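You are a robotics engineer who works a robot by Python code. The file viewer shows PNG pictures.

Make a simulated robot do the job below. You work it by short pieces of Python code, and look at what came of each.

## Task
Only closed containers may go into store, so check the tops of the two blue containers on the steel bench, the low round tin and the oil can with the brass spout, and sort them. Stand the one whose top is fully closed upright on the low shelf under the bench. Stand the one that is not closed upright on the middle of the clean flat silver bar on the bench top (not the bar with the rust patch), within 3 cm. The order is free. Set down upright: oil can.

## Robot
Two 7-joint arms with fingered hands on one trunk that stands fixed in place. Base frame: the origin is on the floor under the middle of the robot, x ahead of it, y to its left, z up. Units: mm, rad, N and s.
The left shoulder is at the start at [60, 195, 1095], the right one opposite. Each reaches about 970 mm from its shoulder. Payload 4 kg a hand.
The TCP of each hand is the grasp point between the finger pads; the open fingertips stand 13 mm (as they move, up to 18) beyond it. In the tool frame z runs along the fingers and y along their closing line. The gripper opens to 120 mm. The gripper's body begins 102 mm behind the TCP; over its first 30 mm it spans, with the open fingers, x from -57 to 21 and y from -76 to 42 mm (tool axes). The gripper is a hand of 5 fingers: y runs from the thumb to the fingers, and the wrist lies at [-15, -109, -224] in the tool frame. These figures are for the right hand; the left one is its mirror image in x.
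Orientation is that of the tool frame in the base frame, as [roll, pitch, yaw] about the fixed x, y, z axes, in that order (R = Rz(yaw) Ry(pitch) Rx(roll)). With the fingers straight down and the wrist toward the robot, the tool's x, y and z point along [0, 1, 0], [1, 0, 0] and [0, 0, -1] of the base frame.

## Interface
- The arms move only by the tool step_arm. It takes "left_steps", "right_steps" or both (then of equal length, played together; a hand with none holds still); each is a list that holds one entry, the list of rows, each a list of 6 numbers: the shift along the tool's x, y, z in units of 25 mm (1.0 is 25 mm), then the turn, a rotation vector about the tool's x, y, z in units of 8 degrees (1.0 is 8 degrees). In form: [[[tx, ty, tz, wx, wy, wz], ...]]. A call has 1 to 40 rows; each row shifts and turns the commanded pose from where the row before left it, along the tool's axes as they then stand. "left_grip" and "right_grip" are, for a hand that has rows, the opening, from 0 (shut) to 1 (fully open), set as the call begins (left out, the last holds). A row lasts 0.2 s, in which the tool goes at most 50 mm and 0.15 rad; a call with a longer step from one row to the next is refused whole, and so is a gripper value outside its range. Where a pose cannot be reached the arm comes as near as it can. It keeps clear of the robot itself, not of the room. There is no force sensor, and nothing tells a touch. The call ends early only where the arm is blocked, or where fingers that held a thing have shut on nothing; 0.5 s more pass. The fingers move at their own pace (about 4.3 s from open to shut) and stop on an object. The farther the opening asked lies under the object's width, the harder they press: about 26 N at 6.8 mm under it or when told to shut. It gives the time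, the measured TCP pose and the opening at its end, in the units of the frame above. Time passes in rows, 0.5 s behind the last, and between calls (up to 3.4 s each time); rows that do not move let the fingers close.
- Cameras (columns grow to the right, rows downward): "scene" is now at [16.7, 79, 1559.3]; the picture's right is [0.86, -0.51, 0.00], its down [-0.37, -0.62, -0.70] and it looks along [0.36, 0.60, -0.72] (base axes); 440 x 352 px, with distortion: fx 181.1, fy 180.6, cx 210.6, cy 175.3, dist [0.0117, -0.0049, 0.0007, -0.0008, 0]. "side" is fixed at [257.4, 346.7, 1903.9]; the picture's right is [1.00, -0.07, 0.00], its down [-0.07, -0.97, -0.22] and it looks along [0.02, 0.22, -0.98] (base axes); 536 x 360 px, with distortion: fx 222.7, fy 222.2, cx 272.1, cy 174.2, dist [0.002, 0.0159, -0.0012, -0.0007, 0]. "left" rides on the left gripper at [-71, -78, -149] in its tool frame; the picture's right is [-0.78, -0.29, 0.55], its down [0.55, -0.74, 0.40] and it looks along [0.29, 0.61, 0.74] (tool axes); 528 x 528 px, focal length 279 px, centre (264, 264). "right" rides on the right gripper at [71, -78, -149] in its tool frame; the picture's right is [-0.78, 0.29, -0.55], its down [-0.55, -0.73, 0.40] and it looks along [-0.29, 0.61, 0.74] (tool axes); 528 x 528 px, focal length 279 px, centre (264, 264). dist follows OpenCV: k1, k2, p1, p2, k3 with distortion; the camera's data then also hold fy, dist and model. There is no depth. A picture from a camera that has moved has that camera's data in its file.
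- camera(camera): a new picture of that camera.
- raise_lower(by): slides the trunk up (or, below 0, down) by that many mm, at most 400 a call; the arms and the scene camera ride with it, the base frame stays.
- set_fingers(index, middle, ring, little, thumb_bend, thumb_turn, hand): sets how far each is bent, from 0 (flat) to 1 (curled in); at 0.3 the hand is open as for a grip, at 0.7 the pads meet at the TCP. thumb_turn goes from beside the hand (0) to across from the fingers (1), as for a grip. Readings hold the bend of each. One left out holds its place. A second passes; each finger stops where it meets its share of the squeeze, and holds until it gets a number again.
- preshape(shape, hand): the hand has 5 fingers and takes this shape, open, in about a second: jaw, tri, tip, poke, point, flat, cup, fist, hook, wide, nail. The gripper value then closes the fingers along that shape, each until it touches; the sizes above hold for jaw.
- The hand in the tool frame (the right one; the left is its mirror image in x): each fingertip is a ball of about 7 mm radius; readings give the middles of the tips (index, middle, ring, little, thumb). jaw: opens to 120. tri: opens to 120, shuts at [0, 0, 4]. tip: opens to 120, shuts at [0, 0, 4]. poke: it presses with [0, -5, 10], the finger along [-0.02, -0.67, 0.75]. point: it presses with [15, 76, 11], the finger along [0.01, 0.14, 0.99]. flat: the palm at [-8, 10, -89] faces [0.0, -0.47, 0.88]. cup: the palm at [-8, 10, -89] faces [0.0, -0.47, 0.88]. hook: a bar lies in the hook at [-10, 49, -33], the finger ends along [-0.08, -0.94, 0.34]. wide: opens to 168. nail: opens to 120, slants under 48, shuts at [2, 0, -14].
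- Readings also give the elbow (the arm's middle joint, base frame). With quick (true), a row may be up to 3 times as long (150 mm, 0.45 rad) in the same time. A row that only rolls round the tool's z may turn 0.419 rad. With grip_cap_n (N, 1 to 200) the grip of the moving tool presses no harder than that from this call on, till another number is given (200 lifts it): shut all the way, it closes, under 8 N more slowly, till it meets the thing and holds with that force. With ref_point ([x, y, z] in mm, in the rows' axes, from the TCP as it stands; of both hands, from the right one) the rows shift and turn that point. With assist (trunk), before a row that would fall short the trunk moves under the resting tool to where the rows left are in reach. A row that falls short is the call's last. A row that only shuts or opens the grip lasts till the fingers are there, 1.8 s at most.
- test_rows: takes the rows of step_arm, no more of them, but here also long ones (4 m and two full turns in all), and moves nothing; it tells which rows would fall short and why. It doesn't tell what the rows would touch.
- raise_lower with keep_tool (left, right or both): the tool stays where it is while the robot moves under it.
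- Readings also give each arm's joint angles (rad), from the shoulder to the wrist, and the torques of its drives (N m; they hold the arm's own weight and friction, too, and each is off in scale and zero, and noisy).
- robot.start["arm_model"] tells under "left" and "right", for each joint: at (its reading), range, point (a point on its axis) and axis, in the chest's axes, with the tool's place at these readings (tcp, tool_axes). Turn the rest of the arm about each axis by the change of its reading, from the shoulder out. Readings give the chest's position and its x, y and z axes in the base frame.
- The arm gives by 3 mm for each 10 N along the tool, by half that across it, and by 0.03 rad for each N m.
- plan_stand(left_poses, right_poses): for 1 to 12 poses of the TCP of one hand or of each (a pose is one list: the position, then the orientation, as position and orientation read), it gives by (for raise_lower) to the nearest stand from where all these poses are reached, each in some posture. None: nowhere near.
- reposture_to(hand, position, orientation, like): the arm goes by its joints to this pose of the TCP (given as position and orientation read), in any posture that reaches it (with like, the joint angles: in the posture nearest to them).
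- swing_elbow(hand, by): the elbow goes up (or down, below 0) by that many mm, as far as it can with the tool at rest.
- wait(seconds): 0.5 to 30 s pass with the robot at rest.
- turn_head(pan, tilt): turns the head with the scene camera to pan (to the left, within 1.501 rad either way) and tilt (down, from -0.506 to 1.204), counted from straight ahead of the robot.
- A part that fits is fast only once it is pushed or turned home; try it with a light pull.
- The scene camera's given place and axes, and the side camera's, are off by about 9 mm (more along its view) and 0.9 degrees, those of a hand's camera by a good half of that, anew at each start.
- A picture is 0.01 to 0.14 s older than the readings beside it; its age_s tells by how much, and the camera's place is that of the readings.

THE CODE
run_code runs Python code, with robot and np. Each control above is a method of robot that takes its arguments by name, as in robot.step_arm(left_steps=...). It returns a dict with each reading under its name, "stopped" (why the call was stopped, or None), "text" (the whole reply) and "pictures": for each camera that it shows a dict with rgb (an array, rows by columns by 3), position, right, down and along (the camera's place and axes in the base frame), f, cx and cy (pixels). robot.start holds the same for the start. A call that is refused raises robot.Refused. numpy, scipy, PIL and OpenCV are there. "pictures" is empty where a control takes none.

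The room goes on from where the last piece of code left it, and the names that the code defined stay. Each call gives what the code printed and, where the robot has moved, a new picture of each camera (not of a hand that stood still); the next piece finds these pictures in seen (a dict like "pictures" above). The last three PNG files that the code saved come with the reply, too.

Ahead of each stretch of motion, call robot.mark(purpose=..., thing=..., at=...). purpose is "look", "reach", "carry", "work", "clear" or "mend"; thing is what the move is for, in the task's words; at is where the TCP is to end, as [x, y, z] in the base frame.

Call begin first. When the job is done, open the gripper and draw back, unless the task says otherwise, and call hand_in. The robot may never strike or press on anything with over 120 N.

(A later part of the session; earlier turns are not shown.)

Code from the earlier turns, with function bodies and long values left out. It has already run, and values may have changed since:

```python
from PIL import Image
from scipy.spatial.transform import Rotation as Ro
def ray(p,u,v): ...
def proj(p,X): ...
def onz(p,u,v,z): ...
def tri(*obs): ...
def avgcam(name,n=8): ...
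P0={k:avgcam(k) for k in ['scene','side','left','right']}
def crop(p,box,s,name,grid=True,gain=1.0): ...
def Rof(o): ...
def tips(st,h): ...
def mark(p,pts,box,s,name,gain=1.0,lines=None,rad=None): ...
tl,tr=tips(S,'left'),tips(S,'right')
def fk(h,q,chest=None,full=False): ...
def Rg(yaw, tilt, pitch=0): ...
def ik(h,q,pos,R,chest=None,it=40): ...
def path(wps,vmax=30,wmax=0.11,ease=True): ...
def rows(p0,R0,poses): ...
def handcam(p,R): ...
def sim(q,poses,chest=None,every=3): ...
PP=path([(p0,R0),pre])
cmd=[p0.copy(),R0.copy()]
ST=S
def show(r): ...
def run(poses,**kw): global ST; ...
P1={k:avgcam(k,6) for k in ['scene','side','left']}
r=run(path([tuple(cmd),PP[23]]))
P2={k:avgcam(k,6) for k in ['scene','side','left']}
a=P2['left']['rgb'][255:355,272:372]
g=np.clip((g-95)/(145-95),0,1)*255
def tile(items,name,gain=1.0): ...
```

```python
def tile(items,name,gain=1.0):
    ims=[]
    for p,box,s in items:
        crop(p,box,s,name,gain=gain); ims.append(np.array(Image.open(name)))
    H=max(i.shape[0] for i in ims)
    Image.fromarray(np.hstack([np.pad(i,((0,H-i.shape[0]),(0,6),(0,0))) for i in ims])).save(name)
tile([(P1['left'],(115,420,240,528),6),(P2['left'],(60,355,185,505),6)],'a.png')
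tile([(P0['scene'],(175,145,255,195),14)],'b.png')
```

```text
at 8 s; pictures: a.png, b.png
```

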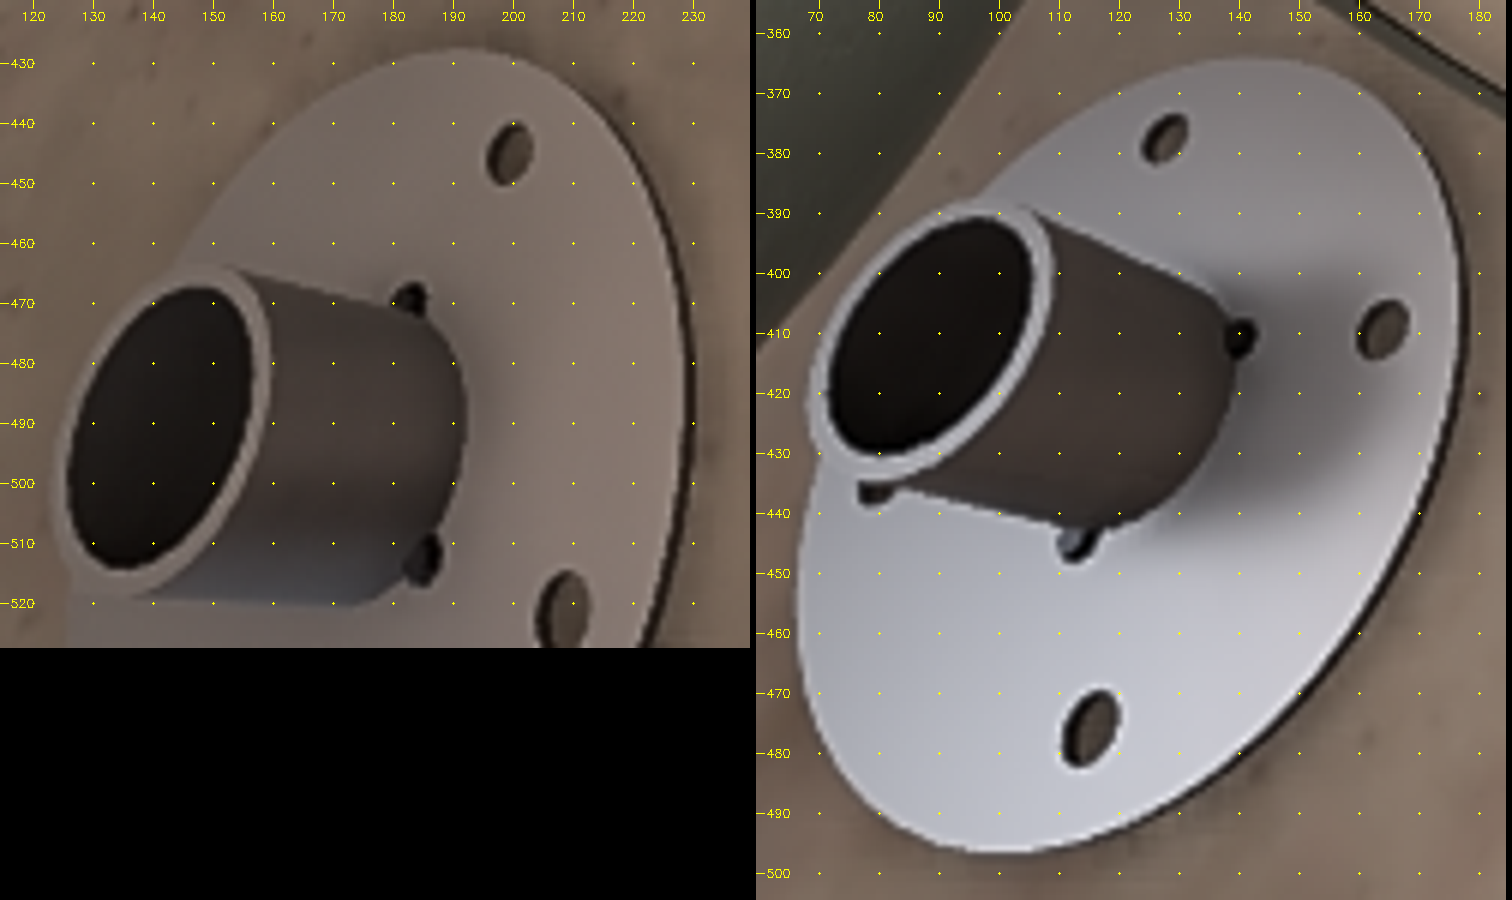

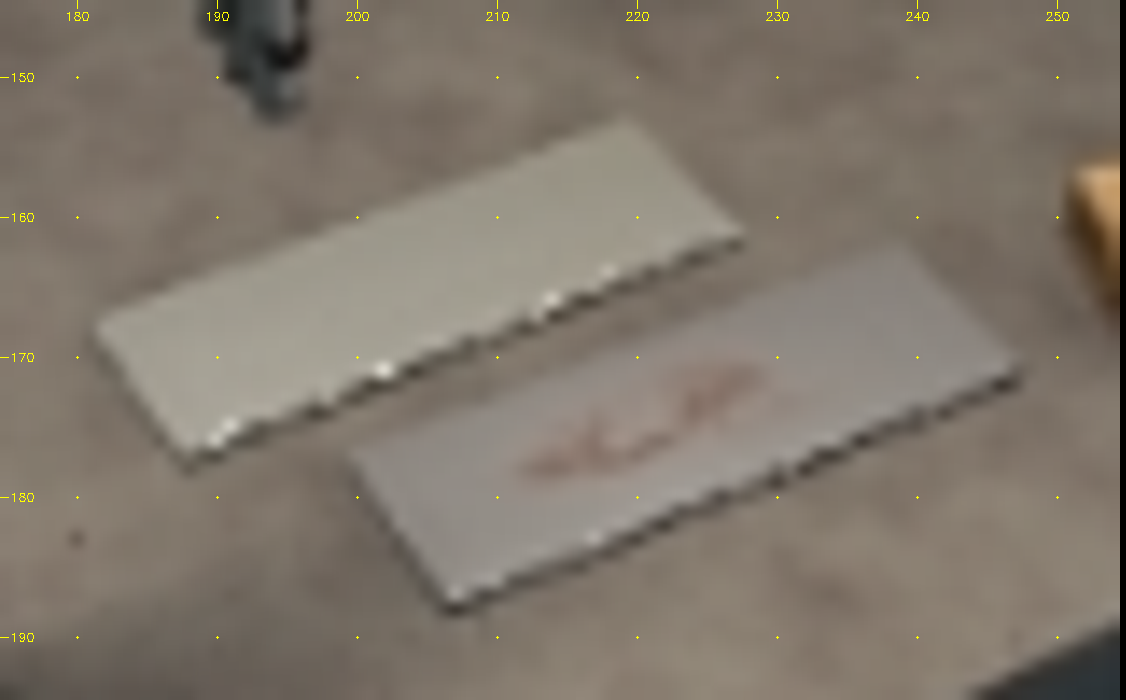

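```python
from scipy.optimize import least_squares
def corr(p,c):
    A=np.array([p['right'],p['down'],p['along']]).T
    U,_,Vt=np.linalg.svd(A);A=U@Vt
    q=dict(p); q['position']=np.array(p['position'])+A@c[:3]
    B=A@Ro.from_rotvec(np.radians(c[3:])).as_matrix()
    q['right'],q['down'],q['along']=B.T; return q
V={'sd':('side',P0['side']),'sc':('scene',P0['scene']),'sc1':('scene',P1['scene']),'sc2':('scene',P2['scene']),'L0':('left',P0['left']),'L1':('left',P1['left']),'L2':('left',P2['left']),'R0':('right',P0['right'])}
OB={
'hNE':dict(sd=(201.4,125.3),sc2=(118,178.4),L1=(199.4,445),L2=(163.8,409.4)),
'hSE':dict(sd=(201.4,139),sc2=(121,188),L1=(208.2,521.5),L2=(115.2,475.8)),
'hSW':dict(sd=(186.5,139.9),sc2=(104.7,194.4)),
'pipe':dict(sd=(190.1,128),sc2=(107,177.8),L1=(141.3,490.5),L2=(88.7,410.3)),
'cFL':dict(sd=(263.3,137.7),sc=(181,167.6),L1=(489.8,393.2)),
'cNL':dict(sd=(264.2,153.4),sc=(187.8,177.2),L0=(303.7,348.5)),
'cNR':dict(sd=(314.3,150.3),sc=(227.5,161)),
'cFR':dict(sd=(312.3,134.6),sc=(219.5,152.8)),
'rNL':dict(sc=(206.5,187.6),sd=(275.7,174.6),L0=(352.8,282.3)),
'rFL':dict(sc=(199.3,177.0),sd=(274.9,158.2),L0=(306.7,308.3)),
'rNR':dict(sc=(247.5,170.6),sd=(326.7,172.5),L0=(296.3,184.2)),
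'rFR':dict(sc=(239.2,161.7),sd=(325.2,156.7),L0=(263.6,208.5)),
'bc':dict(sc=(356.3,137.6),R0=(190,35.2),sd=(503,182),L0=(240,41)),
'foot':dict(sc=(299,212),R0=(122.5,204.3)),
'shc':dict(sc=(306.5,194.5),R0=(126.5,170)),
'fl2':dict(sc=(288,189),R0=(80.3,162.3)),
'hc':dict(sc=(286.5,187),R0=(35,172),sd=(363.5,199.5)),
'spout':dict(sd=(258.5,58.5),L1=(304,130.5)),
'captop':dict(sd=(285.3,67.3),L1=(396.5,122),sc1=(178.2,116.2)),
'tin':dict(sd=(220,85.2),sc2=(127.5,144.7)),
'stub':dict(sd=(211.7,96.6),sc2=(122.5,148.7)),
}
RIM={'L2':[(320,262.9),(300,267.8),(290,275.3),(283.3,285),(281,297),(283,310),(290,319.5),(300,325.8),(319,329.7),(340,325.3),(350,318.5),(357.5,308),(360.2,296),(357.3,283),(350,273.8),(340,267)],
     'L1':[(212,269),(232.5,259.3),(250.8,270),(250,280),(244,289),(235,297)]}
CAMS=['side','scene','left','right']
def bundle():
    names=list(OB)
    X0=[tri(*[(V[v][1],*uv) for v,uv in OB[n].items()])[0] for n in names]
    x0=np.r_[np.zeros(24),np.ravel(X0),42]
    def res(x,verb=False):
        C={k:x[6*i:6*i+6] for i,k in enumerate(CAMS)}; X=dict(zip(names,x[24:-1].reshape(-1,3)))
        W={v:corr(p,C[k]) for v,(k,p) in V.items()}; r=[]
        for k in CAMS:
            r+=list(C[k]/(np.array([5,5,8,.6,.6,.6]) if k in('side','scene') else np.array([3,3,4,.35,.35,.35])))
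        for n in names:
            for v,uv in OB[n].items():
                e=proj(W[v],X[n])[0]-uv; r+=list(e/(0.7 if v[0] in 'LR' else 0.4))
                if verb and np.abs(e).max()>1: print(n,v,e.round(1))
        for v,l in RIM.items():
            for uv in l: r.append((np.linalg.norm(onz(W[v],*uv,X['tin'][2])-X['tin'])-x[-1])/1.0)
        zs=np.array([X[n][2] for n in names if n[0] in 'cr' and len(n)==3]); r+=list((zs-zs.mean())/0.5)
        zs=np.array([X[n][2] for n in ['hNE','hSE','hSW']]); r+=list((zs-zs.mean())/0.5)
        r.append((X['hNE'][2]-X['cFL'][2])/2.5); r.append(X['foot'][2]/3)
        # thumb tips
        for v,P,uv in [('sd',tl[4],(231.3,156.7)),('sc',tl[4],(160,161.3)),('sc',tr[4],(366.5,230)),('sd',tr[4],(331.5,314.5))]:
            e=proj(W[v],P)[0]-uv; r+=list(e/2)
            if verb: print('thumb',v,e.round(1))
        return np.array(r)
    s=least_squares(res,x0,loss='soft_l1',f_scale=1.5); res(s.x,True)
    cov=np.linalg.inv(s.jac.T@s.jac); sg=np.sqrt(np.diag(cov))
    C={k:s.x[6*i:6*i+6] for i,k in enumerate(CAMS)}; X=dict(zip(names,s.x[24:-1].reshape(-1,3)))
    for k in C: print(k,C[k].round(2))
    for i,n in enumerate(names): print(n,X[n].round(1),sg[24+3*i:27+3*i].round(1))
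    print('r',s.x[-1]); return C,X
C,X=bundle()
W={v:corr(p,C[k]) for v,(k,p) in V.items()}
print(proj(W['L0'],tl))
```

```text
thumb sd [-0.5  0.5]
thumb sc [0.8 1.1]
thumb sc [0.5 0.2]
thumb sd [ 0.7 -0.8]
side [ 0.33  3.3   2.51 -0.    0.38  0.13]
scene [ 3.15 -0.16 22.36 -0.47  0.62 -0.13]
left [-6.32  1.88 -0.86 -0.44 -0.26  0.59]
right [1.97 0.27 1.74 0.18 0.03 0.07]
hNE [-43.4 835.8 890. ] [0.8 1.  3.6]
hSE [-43.7 765.3 890. ] [0.8 1.  3.6]
hSW [-115.3  765.3  890. ] [1.5 2.2 3.6]
pipe [-79.  800.3 944.4] [0.9 1.  3.5]
cFL [252.  751.5 890.4] [1.5 1.5 4. ]
cNL [250.9 671.  890.4] [1.2 1.5 4. ]
cNR [489.9 669.6 890.4] [2.6 2.5 4. ]
cFR [489.8 749.8 890.5] [2.5 2.7 4. ]
rNL [297.7 564.7 890.5] [1.5 1.4 4. ]
rFL [301.  642.4 890.5] [1.5 1.6 4. ]
rNR [535.  556.4 890.4] [2.7 2.  4. ]
rFR [538.5 634.5 890.4] [2.7 2.2 4. ]
bc [1341.6  450.3  877.5] [11.2  4.3  6.8]
foot [1301.   474.3   -0.1] [7.4 6.4 3. ]
shc [1309.4  504.8  238.3] [41.7 15.5 46. ]
fl2 [1148.2  607.2  311.5] [25.8 14.4 31.5]
hc [732.8 428.5 775.7] [5.2 3.2 7.5]
spout [ 256.9 1045.6 1065.6] [1.8 4.  3.8]
captop [ 376.  1032.9 1015.7] [2.3 4.1 4.1]
tin [  59.9 1020.3  934.8] [0.9 1.9 3.7]
stub [ 29.1 933.9 976.6] [1.8 4.7 5.9]
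r 43.68117384717246
[[263.08025634 247.09453845]
 [248.13618886 258.69605457]
 [226.65036331 266.77882887]
 [198.24275609 268.58922718]
 [328.28631736 435.57419196]]
at 8 s; pictures: none, as the robot has not moved
```

```python
print('stub base L2',[onz(W['L2'],*p,895).round() for p in [(262,341.5),(270,344.5),(275.5,352),(276.5,361),(273,366)]])
print('stub base side',[onz(W['sd'],*p,895).round() for p in [(215.3,104.7),(219.2,104),(215.5,108.5)]], 'scene',onz(W['sc2'],127,160,895).round())
for z in (940,950,960,970,980): print(z,onz(W['sd'],211.7,96.6,z).round(),onz(W['sc2'],122.5,148.7,z).round())
# rail foot and top
for z in (880,885,890):
    print('foot',z,[onz(W['L2'],*p,z).round() for p in [(278,254.7),(300,262.3),(360,282),(379,288.5)]],[onz(W['L1'],*p,z).round() for p in [(289,241),(370,194),(500,117.5)]],onz(W['L0'],123.5,410,z).round(),onz(W['sd'],240,78.5,z).round())
for z in (930,940,950,960):
    print('top',z,[onz(W['L2'],*p,z).round() for p in [(290,222.5),(388,250)]],[onz(W['L1'],*p,z).round() for p in [(280,204),(360,158),(500,77)]],onz(W['L0'],85.5,410,z).round(),onz(W['sd'],240,68,z).round())
for z in (880,885,890): print('tin bottom',z,[round(np.linalg.norm(onz(W[v],*p,z)[:2]-X['tin'][:2]),1) for v,p in [('L2',(322,350.3)),('L2',(340,347)),('L1',(260,305)),('L1',(250,314))]])
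def circ(c,r,z): 
    t=np.linspace(0,2*np.pi,40); return np.c_[c[0]+r*np.cos(t),c[1]+r*np.sin(t),np.full(40,z)]
tile([(P0['side'],(203,88,228,115),24),(P2['scene'],(114,138,140,168),24)],'a.png',gain=1.4)
```

```text
stub base L2 [array([ 15., 954., 895.]), array([ 26., 955., 895.]), array([ 36., 950., 895.]), array([ 43., 942., 895.]), array([ 42., 935., 895.])]
stub base side [array([ 27., 940., 895.]), array([ 46., 942., 895.]), array([ 27., 919., 895.])] scene [ 26. 944. 895.]
940 [ 21. 957. 940.] [ 28. 989. 940.]
950 [ 24. 950. 950.] [ 28. 974. 950.]
960 [ 26. 944. 960.] [ 28. 959. 960.]
970 [ 29. 938. 970.] [ 28. 945. 970.]
980 [ 31. 931. 980.] [ 28. 930. 980.]
foot 880 [array([ -48., 1089.,  880.]), array([  -9., 1089.,  880.]), array([  81., 1090.,  880.]), array([ 106., 1090.,  880.])] [array([ 182., 1091.,  880.]), array([ 352., 1093.,  880.]), array([ 619., 1097.,  880.])] [ 329. 1092.  880.] [ 154. 1089.  880.]
foot 885 [array([ -45., 1086.,  885.]), array([  -6., 1085.,  885.]), array([  83., 1086.,  885.]), array([ 107., 1086.,  885.])] [array([ 181., 1085.,  885.]), array([ 349., 1087.,  885.]), array([ 612., 1091.,  885.])] [ 326. 1085.  885.] [ 155. 1085.  885.]
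foot 890 [array([ -41., 1082.,  890.]), array([  -4., 1082.,  890.]), array([  84., 1083.,  890.]), array([ 108., 1083.,  890.])] [array([ 181., 1079.,  890.]), array([ 346., 1081.,  890.]), array([ 605., 1085.,  890.])] [ 323. 1077.  890.] [ 155. 1082.  890.]
top 930 [array([ -32., 1115.,  930.]), array([ 105., 1112.,  930.])] [array([ 201., 1137.,  930.]), array([ 368., 1136.,  930.]), array([ 649., 1134.,  930.])] [ 347. 1141.  930.] [ 162. 1111.  930.]
top 940 [array([ -25., 1106.,  940.]), array([ 106., 1103.,  940.])] [array([ 199., 1122.,  940.]), array([ 360., 1120.,  940.]), array([ 631., 1119.,  940.])] [ 340. 1122.  940.] [ 163. 1103.  940.]
top 950 [array([ -18., 1097.,  950.]), array([ 108., 1095.,  950.])] [array([ 197., 1106.,  950.]), array([ 353., 1104.,  950.]), array([ 613., 1103.,  950.])] [ 333. 1104.  950.] [ 164. 1095.  950.]
top 960 [array([ -12., 1088.,  960.]), array([ 110., 1086.,  960.])] [array([ 195., 1090.,  960.]), array([ 345., 1089.,  960.]), array([ 595., 1088.,  960.])] [ 326. 1085.  960.] [ 165. 1088.  960.]
tin bottom 880 [np.float64(42.6), np.float64(43.0), np.float64(40.3), np.float64(37.5)]
tin bottom 885 [np.float64(44.6), np.float64(44.8), np.float64(44.3), np.float64(42.0)]
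tin bottom 890 [np.float64(46.7), np.float64(46.7), np.float64(48.5), np.float64(46.5)]
at 8 s; pictures: a.png
```

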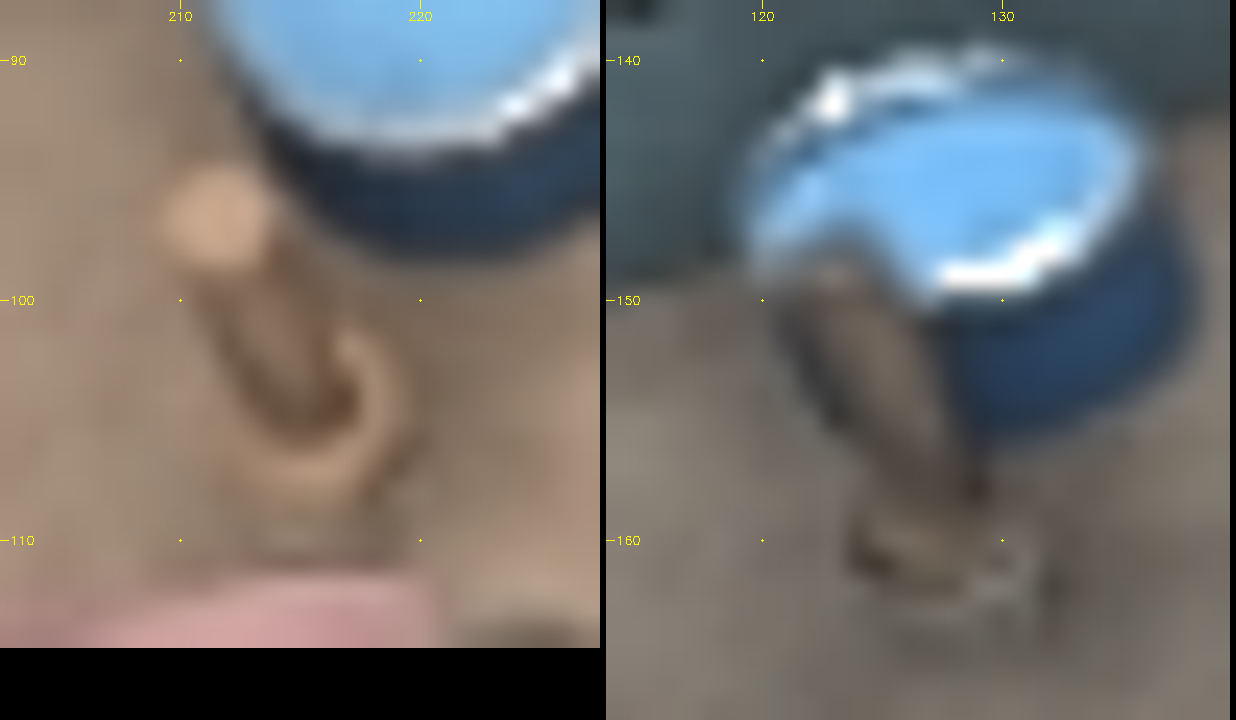

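```python
ZB=884
for q4 in (0.05,0.15,0.3,0.4,0.5,0.6,0.8,2.0,2.3,2.56):
    pts=fk('left',[1,0,0,q4,0,0,0],None,True)[2]; print(q4,np.linalg.norm(pts[5]-pts[1]).round(),end='; ')
print()
def handpts(op):
    yt=op/2+7; out=[]
    def chain(ps,r):
        ps=np.array(ps,float)
        for a,b in zip(ps[:-1],ps[1:]):
            for t in np.linspace(0,1,5): out.append(np.r_[a+(b-a)*t,r])
    k=(yt-67)
    chain([(-6,yt,5),(-8,74+.8*k,-15),(-11,76+.5*k,-40),(-13,45,-78)],9)
    chain([(11,yt,5),(10,75+.8*k,-15),(9,77+.5*k,-40),(8,45,-78)],9)
    chain([(28,yt+1,0),(28,75+.8*k,-20),(28,75+.5*k,-43),(28,43,-80)],9)
    chain([(43,yt+2,-18),(44,70+.8*k,-35),(46,66+.5*k,-55),(48,38,-86)],9)
    chain([(0,-yt,2),(0,-64-.8*k,-22),(0,-56-.5*k,-52)],10)
    chain([(0,-56-.5*k,-52),(-4,-30,-110)],19)
    n=np.array([0,-.47,.88]); u=np.array([0,.88,.47])
    for x in (-8,10,28,43):
        chain([np.array([x,10,-89])-15*n+u*35,np.array([x,10,-89])-15*n-u*10,(x*0.8,-30,-125)],15)
    chain([(15,-45,-140),(15,-109,-224)],45)
    out.append([-71,-78,-149,22])
    return np.array(out)
TIN=np.array([60,1020.3]); STUB=np.array([27,938.])
def clear(p,R,op):
    H=handpts(op); Q=H[:,:3]@R.T+p; r=H[:,3]
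    d=np.linalg.norm(Q[:,:2]-STUB,axis=1)-12; dz=Q[:,2]-976
    st=(np.where((d<0)&(dz<0),np.maximum(d,dz),np.hypot(np.maximum(d,0),np.maximum(dz,0)))-r).min()
    dy=1086-Q[:,1]; dz=Q[:,2]-961
    rl=(np.where((dy<0)&(dz<0),np.maximum(dy,dz),np.hypot(np.maximum(dy,0),np.maximum(dz,0)))-r).min()
    wl=(1095-Q[:,1]-r).min()
    return st,rl,wl,(Q[:,2]-r).min()-ZB
res=[]
for yaw in range(130,185,5):
  for tilt in (5,10,15,20,25,30):
    for pitch in (-5,0,5,10):
        R=Rg(yaw,tilt,pitch); x0=Rg(yaw,0)[:,0]
        c=R@np.array([2,0,4.]); p=np.r_[TIN,917]-c
        w=np.linalg.norm(p+R@np.array([15,-109,-224])-np.array([61,196,1095]))
        cl=clear(p,R,108)
        if w<715: res.append((min(cl[:3]),yaw,tilt,pitch,round(w),np.round(cl)))
res.sort(key=lambda t:-t[0])
for t in res[:25]: print(t)
```

```text
0.05 711.0; 0.15 713.0; 0.3 712.0; 0.4 710.0; 0.5 706.0; 0.6 700.0; 0.8 683.0; 2.0 450.0; 2.3 363.0; 2.56 282.0; 
(np.float64(20.982879577344562), 155, 15, 5, 713, array([21., 25., 34., 20.]))
(np.float64(20.876356731674335), 150, 15, 10, 700, array([21., 22., 31., 15.]))
(np.float64(20.28885912172791), 150, 15, 5, 705, array([23., 20., 29., 20.]))
(np.float64(18.90539684039677), 155, 15, 10, 711, array([19., 26., 35., 15.]))
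(np.float64(18.310602876121386), 150, 20, 0, 694, array([18., 19., 28., 19.]))
(np.float64(18.190463281853525), 155, 20, -5, 705, array([18., 22., 31., 14.]))
(np.float64(17.99357045542024), 150, 15, 0, 711, array([26., 18., 27., 21.]))
(np.float64(17.850820488793943), 145, 15, 10, 691, array([22., 18., 27., 15.]))
(np.float64(17.08563277168173), 150, 20, -5, 701, array([22., 17., 26., 14.]))
(np.float64(16.84738327345849), 145, 20, 5, 682, array([18., 17., 26., 21.]))
(np.float64(15.807703564038093), 145, 10, 10, 707, array([30., 16., 25., 15.]))
(np.float64(15.48855177889618), 145, 15, 5, 698, array([25., 15., 24., 20.]))
(np.float64(15.236382916688157), 150, 20, 5, 689, array([15., 21., 30., 21.]))
(np.float64(15.15185837799783), 155, 20, 0, 700, array([15., 24., 33., 19.]))
(np.float64(14.787643037625529), 150, 25, -5, 684, array([15., 18., 27., 12.]))
(np.float64(14.732505919398818), 140, 20, 10, 669, array([17., 15., 24., 16.]))
(np.float64(14.65343985345686), 145, 20, 10, 676, array([15., 19., 28., 16.]))
(np.float64(14.634162783578631), 145, 20, 0, 690, array([21., 15., 24., 19.]))
(np.float64(14.409133556875272), 160, 20, -5, 709, array([14., 27., 36., 14.]))
(np.float64(14.284979297454381), 145, 25, 0, 674, array([14., 15., 24., 17.]))
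(np.float64(13.7085058150426), 140, 15, 10, 683, array([24., 14., 23., 15.]))
(np.float64(13.592551924336703), 145, 10, 5, 714, array([33., 14., 23., 20.]))
(np.float64(13.276435989161893), 155, 20, 5, 696, array([13., 26., 35., 21.]))
(np.float64(13.263162636815217), 140, 25, 5, 663, array([13., 13., 22., 21.]))
(np.float64(13.250319831398656), 145, 25, -5, 683, array([19., 13., 22., 12.]))
at 8 s; pictures: none, as the robot has not moved
```

```python
RT=Rg(148,17,4)
G=np.r_[TIN,913]-RT@np.array([7,0,3.])
print(G,np.linalg.norm(G+RT@np.array([15,-109,-224])-np.array([61,196,1095])))
pg=G+np.array([0,-4,48])
pp=path([tuple(cmd),(G+np.array([4,-20,78]),RT),(pg,RT)],vmax=22)
for p,R in pp+[(G,RT)]: print(p.round(),np.round(clear(p,R,112)))
t=robot.test_rows(left_steps=[rows(cmd[0],cmd[1],pp+[(G,RT)])]);print(t['text'])
if 'every row is in reach' in t['text']:
    robot.mark(purpose='reach',thing='low round tin',at=[float(v) for v in G])
    r=run(pp,left_grip=112/120)
    P3={k:avgcam(k,10) for k in ['scene','side','left']}; S3=r
    L3=corr(P3['left'],C['left'])
    mark(L3,tips(r,'left'),(190,220,400,470),5,'a.png',lines=[circ(TIN,43.7,934.8),circ(TIN,43.2,884)])
    crop(P3['left'],(230,260,390,420),7,'b.png',grid=False,gain=1.2)
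```

```text
[  63.26115276 1025.12402724  917.90852767] 701.162845216661
[  83.  938. 1037.] [ 47. 119. 102. 137.]
[  79.  953. 1033.] [ 47. 106.  89. 133.]
[  75.  971. 1024.] [ 50.  87.  72. 124.]
[  71.  988. 1013.] [ 55.  69.  57. 113.]
[  68. 1001. 1000.] [ 57.  52.  46. 100.]
[  66. 1012.  986.] [60. 35. 35. 86.]
[  64. 1018.  973.] [64. 23. 29. 73.]
[  63. 1021.  966.] [60. 18. 26. 66.]
[  63. 1025.  918.] [20. 13. 22. 18.]
every row is in reach
left fingertips at the last pose, as now bent (base frame): [[9.0, 1066.0, 923.0], [0.0, 1052.0, 918.0], [-10.0, 1037.0, 918.0], [-20.0, 1020.0, 931.0], [120.0, 991.0, 915.0]]
stopped None
time 10.0
left_position [61.8, 1021.4, 969.3]
left_orientation [3.07, 0.3, -2.13]
left_opening 109.9
left_bend [0.33, 0.33, 0.33, 0.33, 0.34, 0.97]
left_fingertips [[-5.7, 63.2, 4.8], [11.3, 62.7, 5.0], [27.2, 63.5, -0.5], [43.1, 66.2, -16.1], [0.8, -63.8, 3.3]]
left_joint angles [1.208, 0.855, -0.508, 0.698, -0.333, 0.806, 1.538]
left_joint torques [-2.76, -25.35, -3.6, -9.53, -1.47, -0.54, 0.16]
left_elbow [146.3, 521.6, 1197.3]
chest position [1.8, 3.1, 1095.1]
trunk travel left (down, up) [-517.0, 73.0]
err [-1.5  0.3  3.4] [ 0.21 -0.02 -0.01]
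at 10 s; pictures: scene, left, side, a.png, b.png
```

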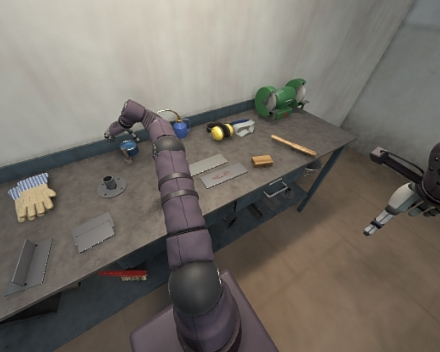

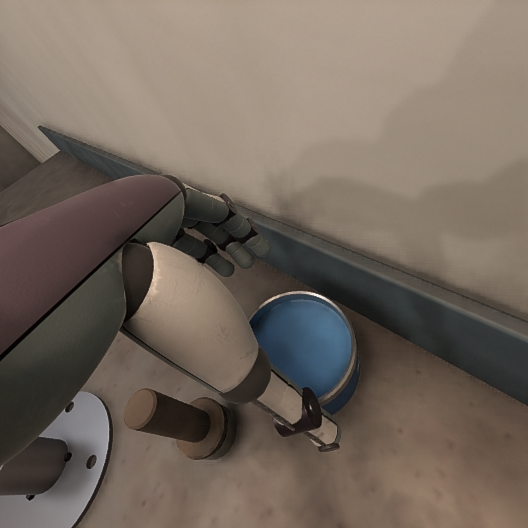

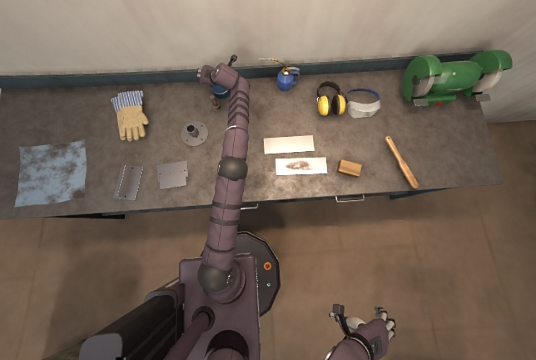

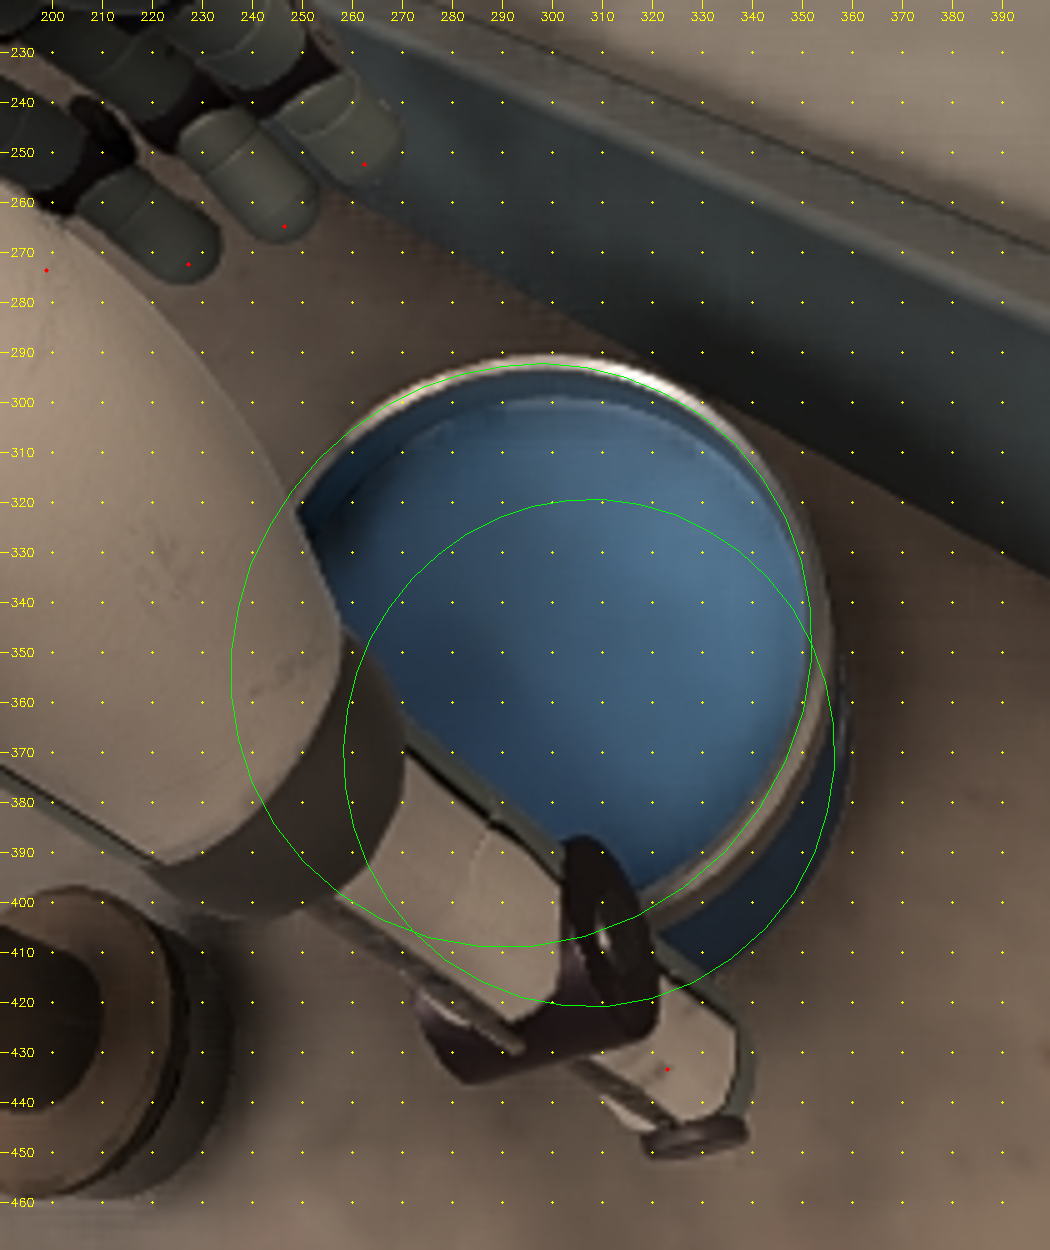

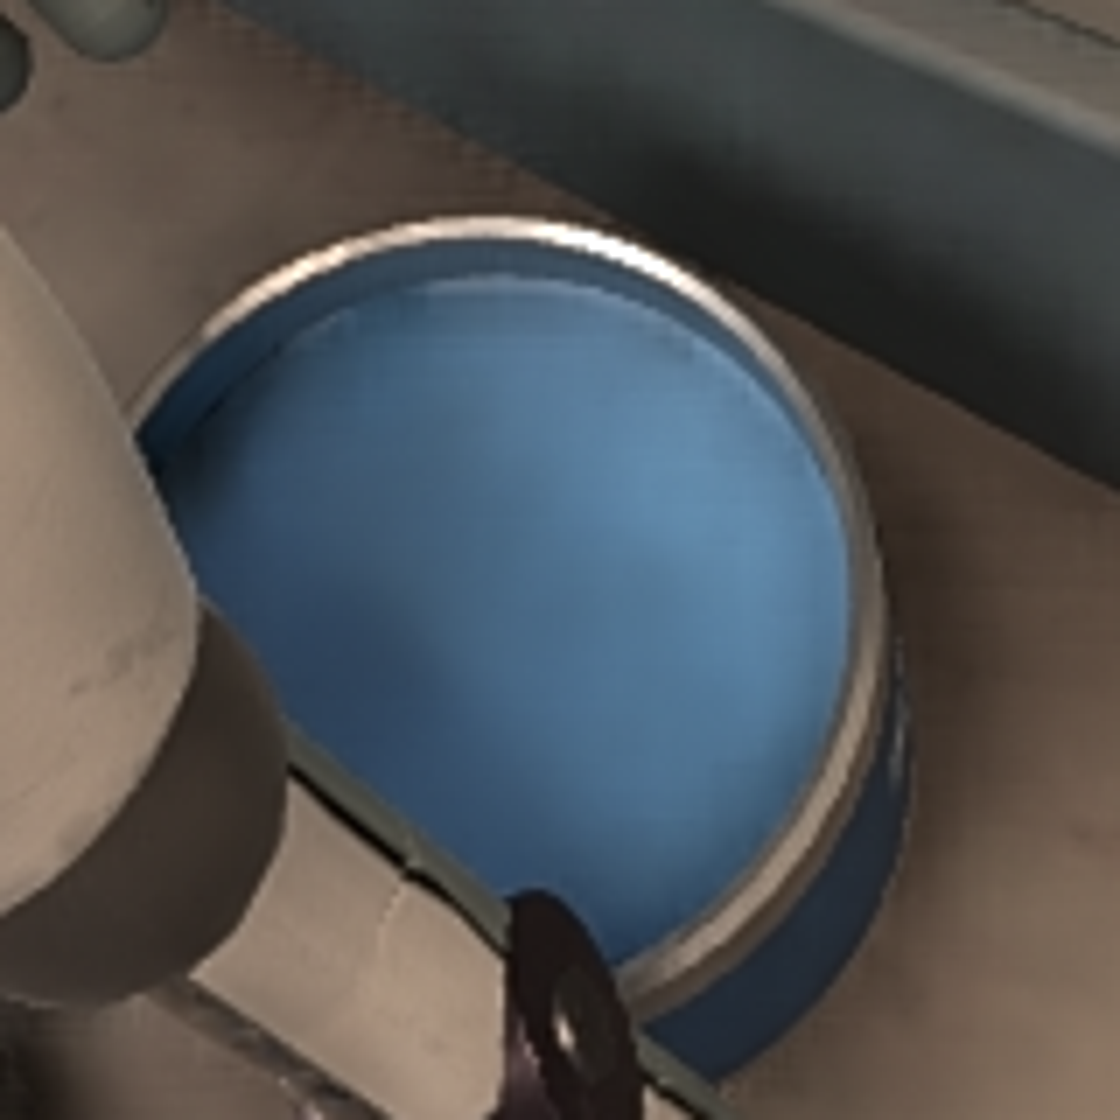

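```python
V['L3']=('left',P3['left'])
RIM['L3']=[(250,317.5),(260,306),(280,294.3),(300,291.8),(320,296.5),(340,311),(351,330),(354,350),(350.5,370),(340,387),(325,398)]
crop(P3['left'],(20,375,250,505),5,'a.png',gain=1.4)
OB['stub']['L3']=(141,409); OB['hNE']['L3']=(91,461.5); OB['hNW']=dict(L2=(127.6,377.6),L3=(69.5,406))
C,X=bundle()
W={v:corr(p,C[k]) for v,(k,p) in V.items()}
print(proj(W['L0'],tl))
```

```text
thumb sd [-0.7  0.3]
thumb sc [0.6 0.7]
thumb sc [ 0.5 -0.4]
thumb sd [ 0.9 -0.8]
side [ 0.71  3.51  3.84 -0.04  0.37  0.18]
scene [ 3.6   0.15 22.93 -0.58  0.62 -0.08]
left [-5.82  2.22  0.57 -0.51 -0.12  0.61]
right [2.05 0.6  2.87 0.03 0.04 0.04]
hNE [-43.6 836.7 886.6] [0.7 0.9 2.7]
hSE [-44.1 765.8 886.7] [0.8 0.9 2.8]
hSW [-115.8  766.2  886.6] [1.5 2.1 2.8]
pipe [-79.1 801.1 941.8] [0.9 0.9 2.9]
cFL [253.  751.6 887.2] [1.3 1.5 3.4]
cNL [251.1 671.1 887.2] [1.2 1.5 3.4]
cNR [490.5 669.3 887.3] [2.5 2.5 3.4]
cFR [490.5 749.6 887.3] [2.4 2.7 3.4]
rNL [298.  564.5 887.3] [1.5 1.4 3.4]
rFL [301.2 642.3 887.3] [1.5 1.6 3.4]
rNR [535.5 555.9 887.2] [2.6 2.  3.4]
rFR [539.  634.1 887.2] [2.6 2.1 3.4]
bc [1345.1  449.4  872.3] [11.1  4.2  6. ]
foot [1297.   470.5   -0.2] [6.8 5.9 3. ]
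shc [1307.8  501.9  235.5] [41.5 15.3 46. ]
fl2 [1147.3  604.8  308.3] [25.7 14.2 31.5]
hc [733.2 427.5 772.6] [5.2 3.1 7.4]
spout [ 257.6 1045.3 1063.8] [1.7 4.1 3.5]
captop [ 376.6 1032.4 1013.8] [2.2 4.1 3.9]
tin [  60.1 1022.2  931.1] [0.9 1.3 2.7]
stub [ 30.2 930.8 977.3] [1.2 1.1 2.9]
hNW [-117.4  836.2  883.4] [2.1 1.3 3. ]
r 44.0252250226066
[[261.71377759 246.22947686]
 [246.69164546 257.92305177]
 [225.07047563 266.0717961 ]
 [196.41927057 267.89443018]
 [327.20795256 436.0767273 ]]
at 10 s; pictures: a.png
```

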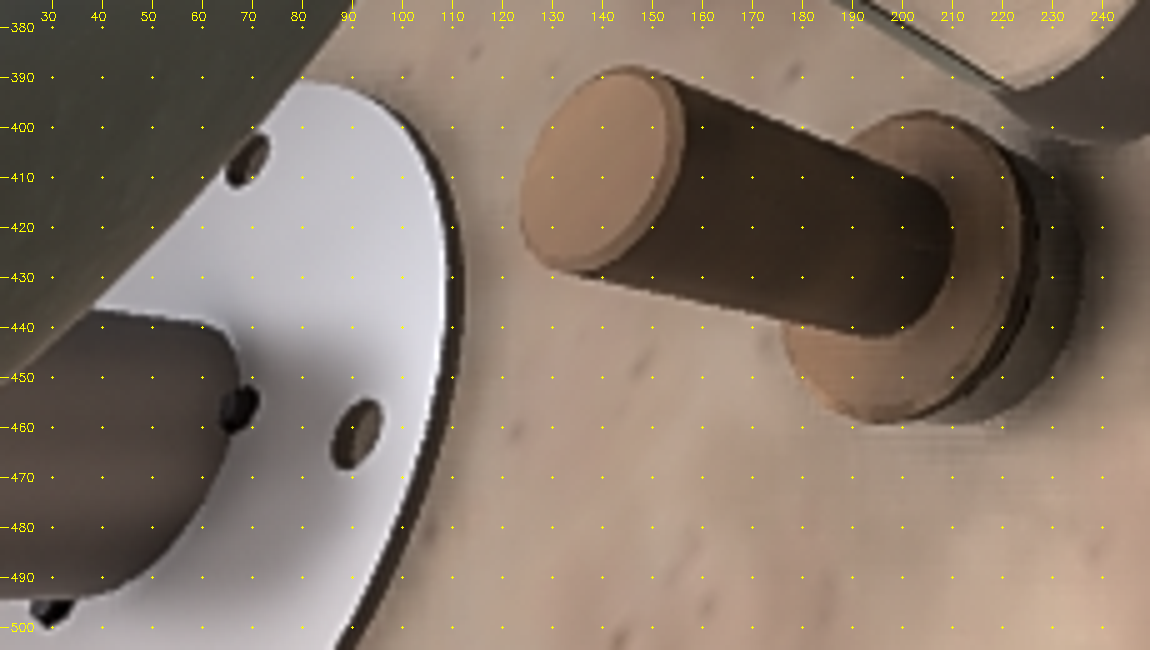

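```python
ZB=881.5; TIN=X['tin'][:2].copy(); STUB=np.array([30,931.])
G=np.r_[TIN,909]-RT@np.array([7,0,3.])
off=np.array(ST['left_position'])-cmd[0]
print(G,np.round(clear(G,RT,112)))
r=run(path([tuple(cmd),(G-off,RT)],vmax=18))
Pg=avgcam('left',4)
if r['stopped'] is None and np.linalg.norm(np.array(r['left_position'])-G)<4:
    r=run([tuple(cmd)]*3,left_grip=0.0,grip_cap_n=18)
P4={k:avgcam(k,6) for k in ['left']}; S4=r
mark(corr(P4['left'],C['left']),tips(r,'left'),(140,220,400,490),4,'a.png',lines=[circ(TIN,44,931.1),circ(TIN,43.2,ZB)],gain=1.3)
```

```text
[  63.35614429 1026.99124001  913.90852767] [21. 12. 21. 16.]
stopped None
time 11.7
left_position [63.3, 1026.6, 913.9]
left_orientation [3.07, 0.3, -2.13]
left_opening 109.9
left_bend [0.33, 0.33, 0.33, 0.33, 0.34, 0.97]
left_fingertips [[-5.7, 63.2, 4.8], [11.3, 62.7, 5.0], [27.2, 63.5, -0.5], [43.1, 66.2, -16.1], [0.8, -63.8, 3.3]]
left_joint angles [1.22, 0.949, -0.52, 0.682, -0.335, 0.745, 1.593]
left_joint torques [-3.39, -26.65, -3.61, -9.42, -1.33, -0.45, 0.18]
left_elbow [145.8, 533.6, 1162.0]
chest position [1.8, 3.0, 1095.1]
trunk travel left (down, up) [-517.0, 73.0]
err [-1.5 -0.1  3.4] [ 0.21 -0.02 -0.01]
stopped None
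time 13.9
left_position [63.8, 1026.4, 914.2]
left_orientation [3.07, 0.3, -2.13]
left_opening 83.2
left_bend [0.44, 0.42, 0.45, 0.46, 0.42, 0.99]
left_fingertips [[-5.9, 46.5, 4.9], [10.9, 49.1, 5.0], [28.1, 45.6, 0.3], [43.2, 46.3, -14.2], [-1.2, -48.6, 4.3]]
left_joint angles [1.22, 0.948, -0.52, 0.682, -0.333, 0.745, 1.593]
left_joint torques [-2.56, -25.91, -3.98, -9.18, -1.53, -0.45, 0.21]
left_elbow [145.8, 533.6, 1162.0]
chest position [1.9, 3.0, 1095.1]
trunk travel left (down, up) [-517.0, 73.0]
err [-1.  -0.3  3.7] [ 0.21 -0.02 -0.01]
at 14 s; pictures: scene, left, side, a.png
```

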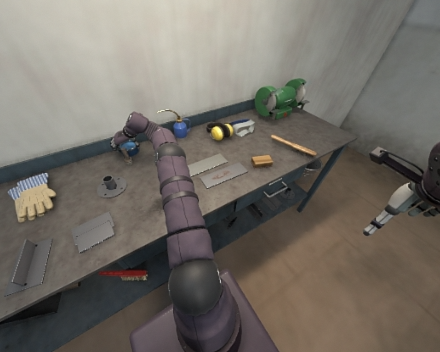

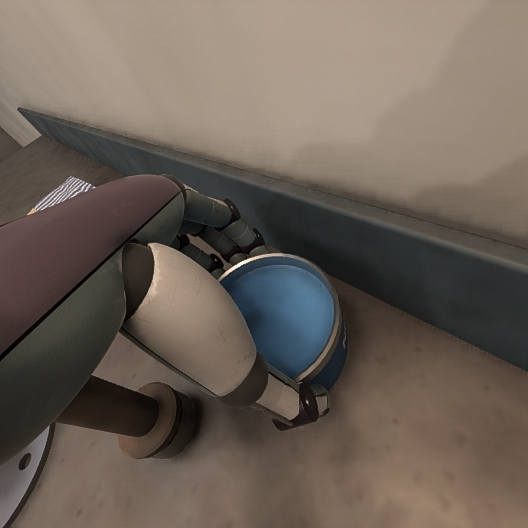

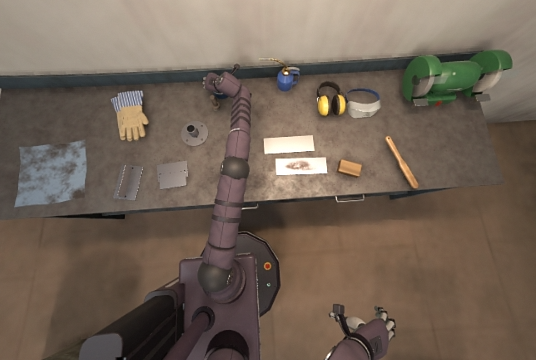

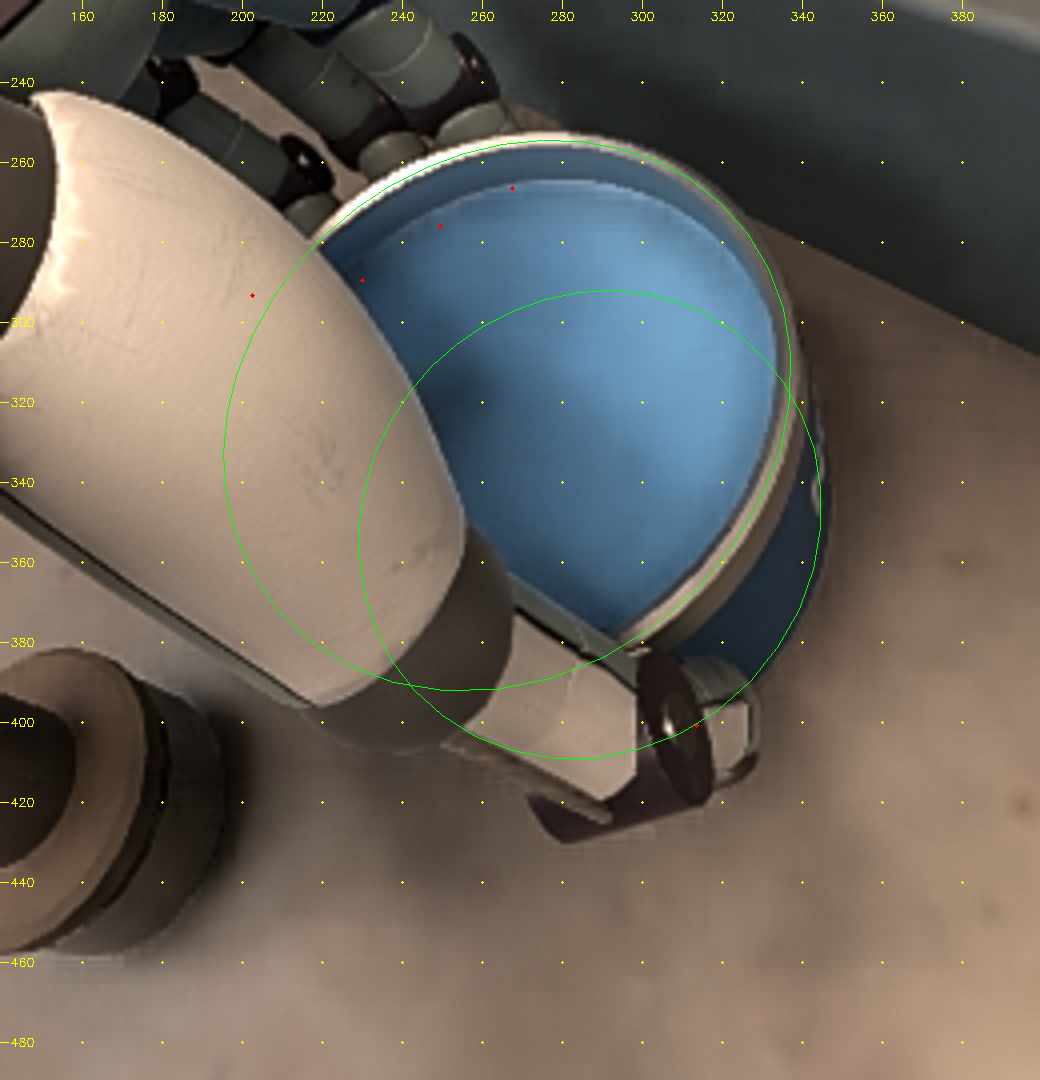

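```python
BAR=np.mean([X[k] for k in ['cFL','cNL','cNR','cFR']],0); print(BAR)
c0=cmd[0].copy()
D=c0+np.r_[BAR[:2]-TIN,6]
pp=path([tuple(cmd),(c0+[4,-4,55],RT),(c0+[70,-50,100],RT),(D+[-45,45,75],RT),(D+[0,0,18],RT)],vmax=32)
for p,R in pp[:8]: print(p.round(),np.round(clear(p+off,R,86)))
sim(ST['left_joint angles'],pp)
t=robot.test_rows(left_steps=[rows(cmd[0],cmd[1],pp+[(D,RT)])]);print(t['text'])
if 'every row is in reach' in t['text']:
    robot.mark(purpose='carry',thing='low round tin',at=[float(v) for v in D+off])
    r=run(pp)
    P5={k:avgcam(k,8) for k in ['scene','side','left']}; S5=r
    Rm=Rof(r['left_orientation'])@Rof(S4['left_orientation']).T
    T=lambda Q:(Q-np.array(S4['left_position']))@Rm.T+np.array(r['left_position'])
    bar=np.array([X[k] for k in ['cFL','cNL','cNR','cFR','cFL']])
    mark(corr(P5['left'],C['left']),[],(0,0,528,528),2,'a.png',lines=[T(circ(TIN,44,931.1)),T(circ(TIN,43.2,ZB)),bar])
```

```text
[371.26803903 710.40005804 887.25189538]
[  65. 1027.  923.] [32. 17. 26. 30.]
[  66. 1025.  946.] [51. 19. 27. 53.]
[  71. 1021.  971.] [62. 26. 31. 77.]
[  89. 1009.  991.] [51. 47. 43. 98.]
[ 116.  991. 1006.] [ 47.  71.  62. 113.]
[ 140.  972. 1011.] [ 50.  89.  81. 117.]
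[ 162.  952. 1010.] [ 59. 106. 100. 117.]
[ 183.  930. 1010.] [ 77. 125. 122. 116.]
0 [  65. 1027.  923.] [ 1.23  0.96 -0.5   0.63 -0.34  0.79  1.58] 0.0 elb [ 145.  533. 1159.] wr [ 129.  895. 1125.]
3 [  89. 1009.  991.] [ 1.13  0.82 -0.54  0.74 -0.34  0.84  1.56] 0.0 elb [ 160.  515. 1211.] wr [ 153.  878. 1193.]
6 [ 162.  952. 1010.] [ 0.8   0.67 -0.75  1.1  -0.42  0.77  1.74] 0.0 elb [ 210.  462. 1274.] wr [ 226.  821. 1212.]
9 [ 226.  882. 1007.] [ 0.45  0.61 -0.95  1.4  -0.51  0.73  1.94] 0.0 elb [ 245.  404. 1314.] wr [ 291.  751. 1209.]
12 [ 288.  808. 1000.] [ 0.13  0.61 -1.09  1.6  -0.56  0.75  2.13] 0.0 elb [ 269.  348. 1337.] wr [ 352.  677. 1202.]
15 [344. 747. 984.] [-0.06  0.66 -1.13  1.69 -0.56  0.79  2.27] 0.0 elb [ 290.  307. 1341.] wr [ 408.  616. 1185.]
18 [376. 715. 935.] [-0.07  0.77 -1.09  1.72 -0.52  0.76  2.37] 0.0 elb [ 319.  291. 1317.] wr [ 440.  584. 1136.]
every row is in reach
left fingertips at the last pose, as now bent (base frame): [[339.0, 745.0, 919.0], [328.0, 732.0, 914.0], [323.0, 715.0, 914.0], [313.0, 699.0, 923.0], [417.0, 692.0, 912.0]]
stopped stopped in row 8 (left hand): the held thing left the tool; the commanded pose is now the measured one
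time 16.0
left_position [178.4, 933.6, 1011.5]
left_orientation [3.068, 0.303, -2.128]
left_opening 47.1
left_bend [0.57, 0.53, 0.51, 0.53, 0.54, 1.0]
left_fingertips [[-5.6, 26.6, 5.0], [11.4, 32.1, 5.3], [28.1, 36.0, -0.1], [42.5, 36.6, -15.3], [0.2, -32.3, 3.9]]
left_joint angles [0.693, 0.621, -0.801, 1.222, -0.476, 0.745, 1.817]
left_joint torques [-4.52, -20.45, -3.83, -9.29, -1.32, -0.12, 0.1]
left_elbow [218.6, 439.5, 1291.6]
chest position [2.2, 2.6, 1095.0]
trunk travel left (down, up) [-517.0, 73.0]
err [-197.6  218.7   77. ] [ 0.42 -0.02  0.14]
at 17 s; pictures: scene, left, side, a.png
```

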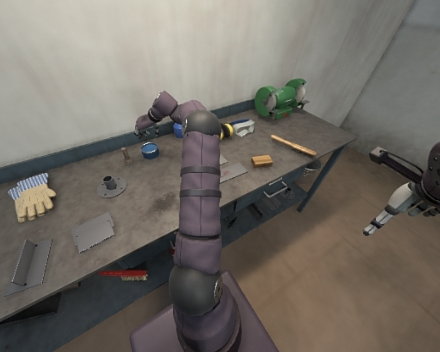

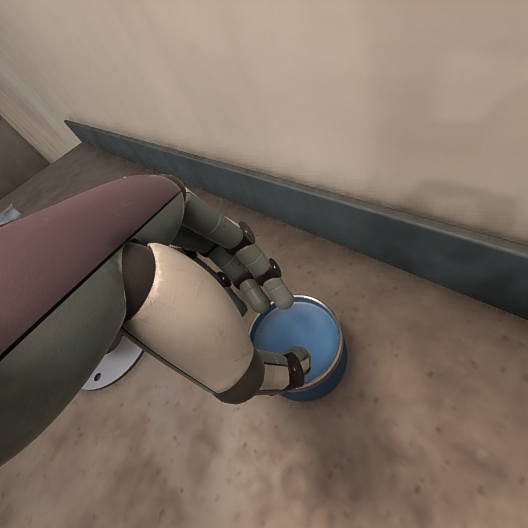

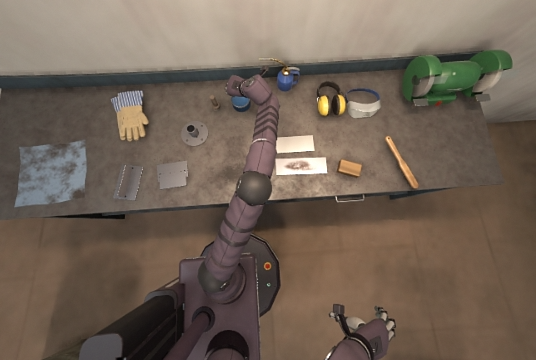

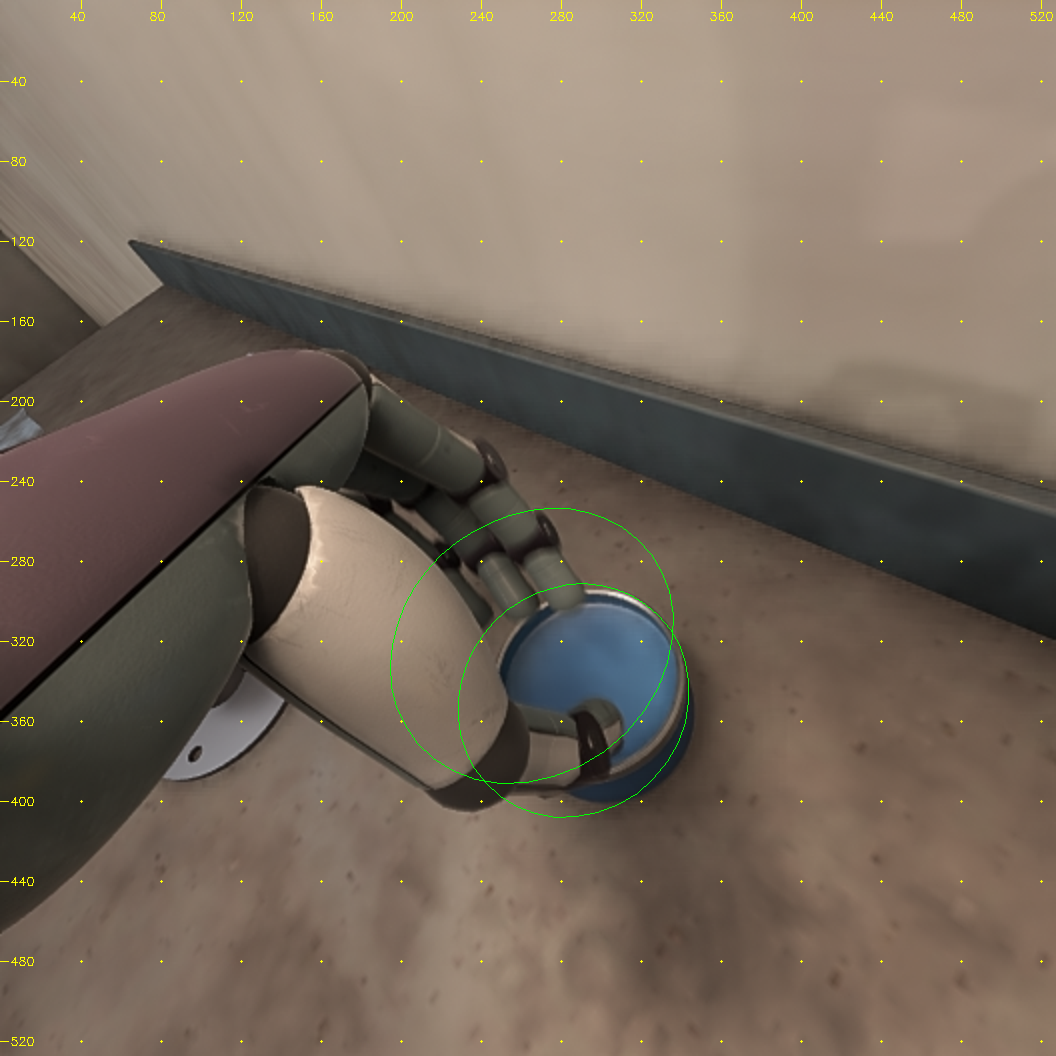

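```python
r=robot.camera(camera='left'); print(r['text'])
cmd=[np.array(S5['left_position']),Rof(S5['left_orientation'])]
L5=corr(P5['left'],C['left'])
crop(P5['left'],(230,275,370,415),8,'a.png',gain=1.3)
tile([(P5['side'],(195,55,310,150),6),(P5['scene'],(100,110,200,205),6)],'b.png',gain=1.2)
```

```text
taken
at 17 s; pictures: a.png, b.png
```

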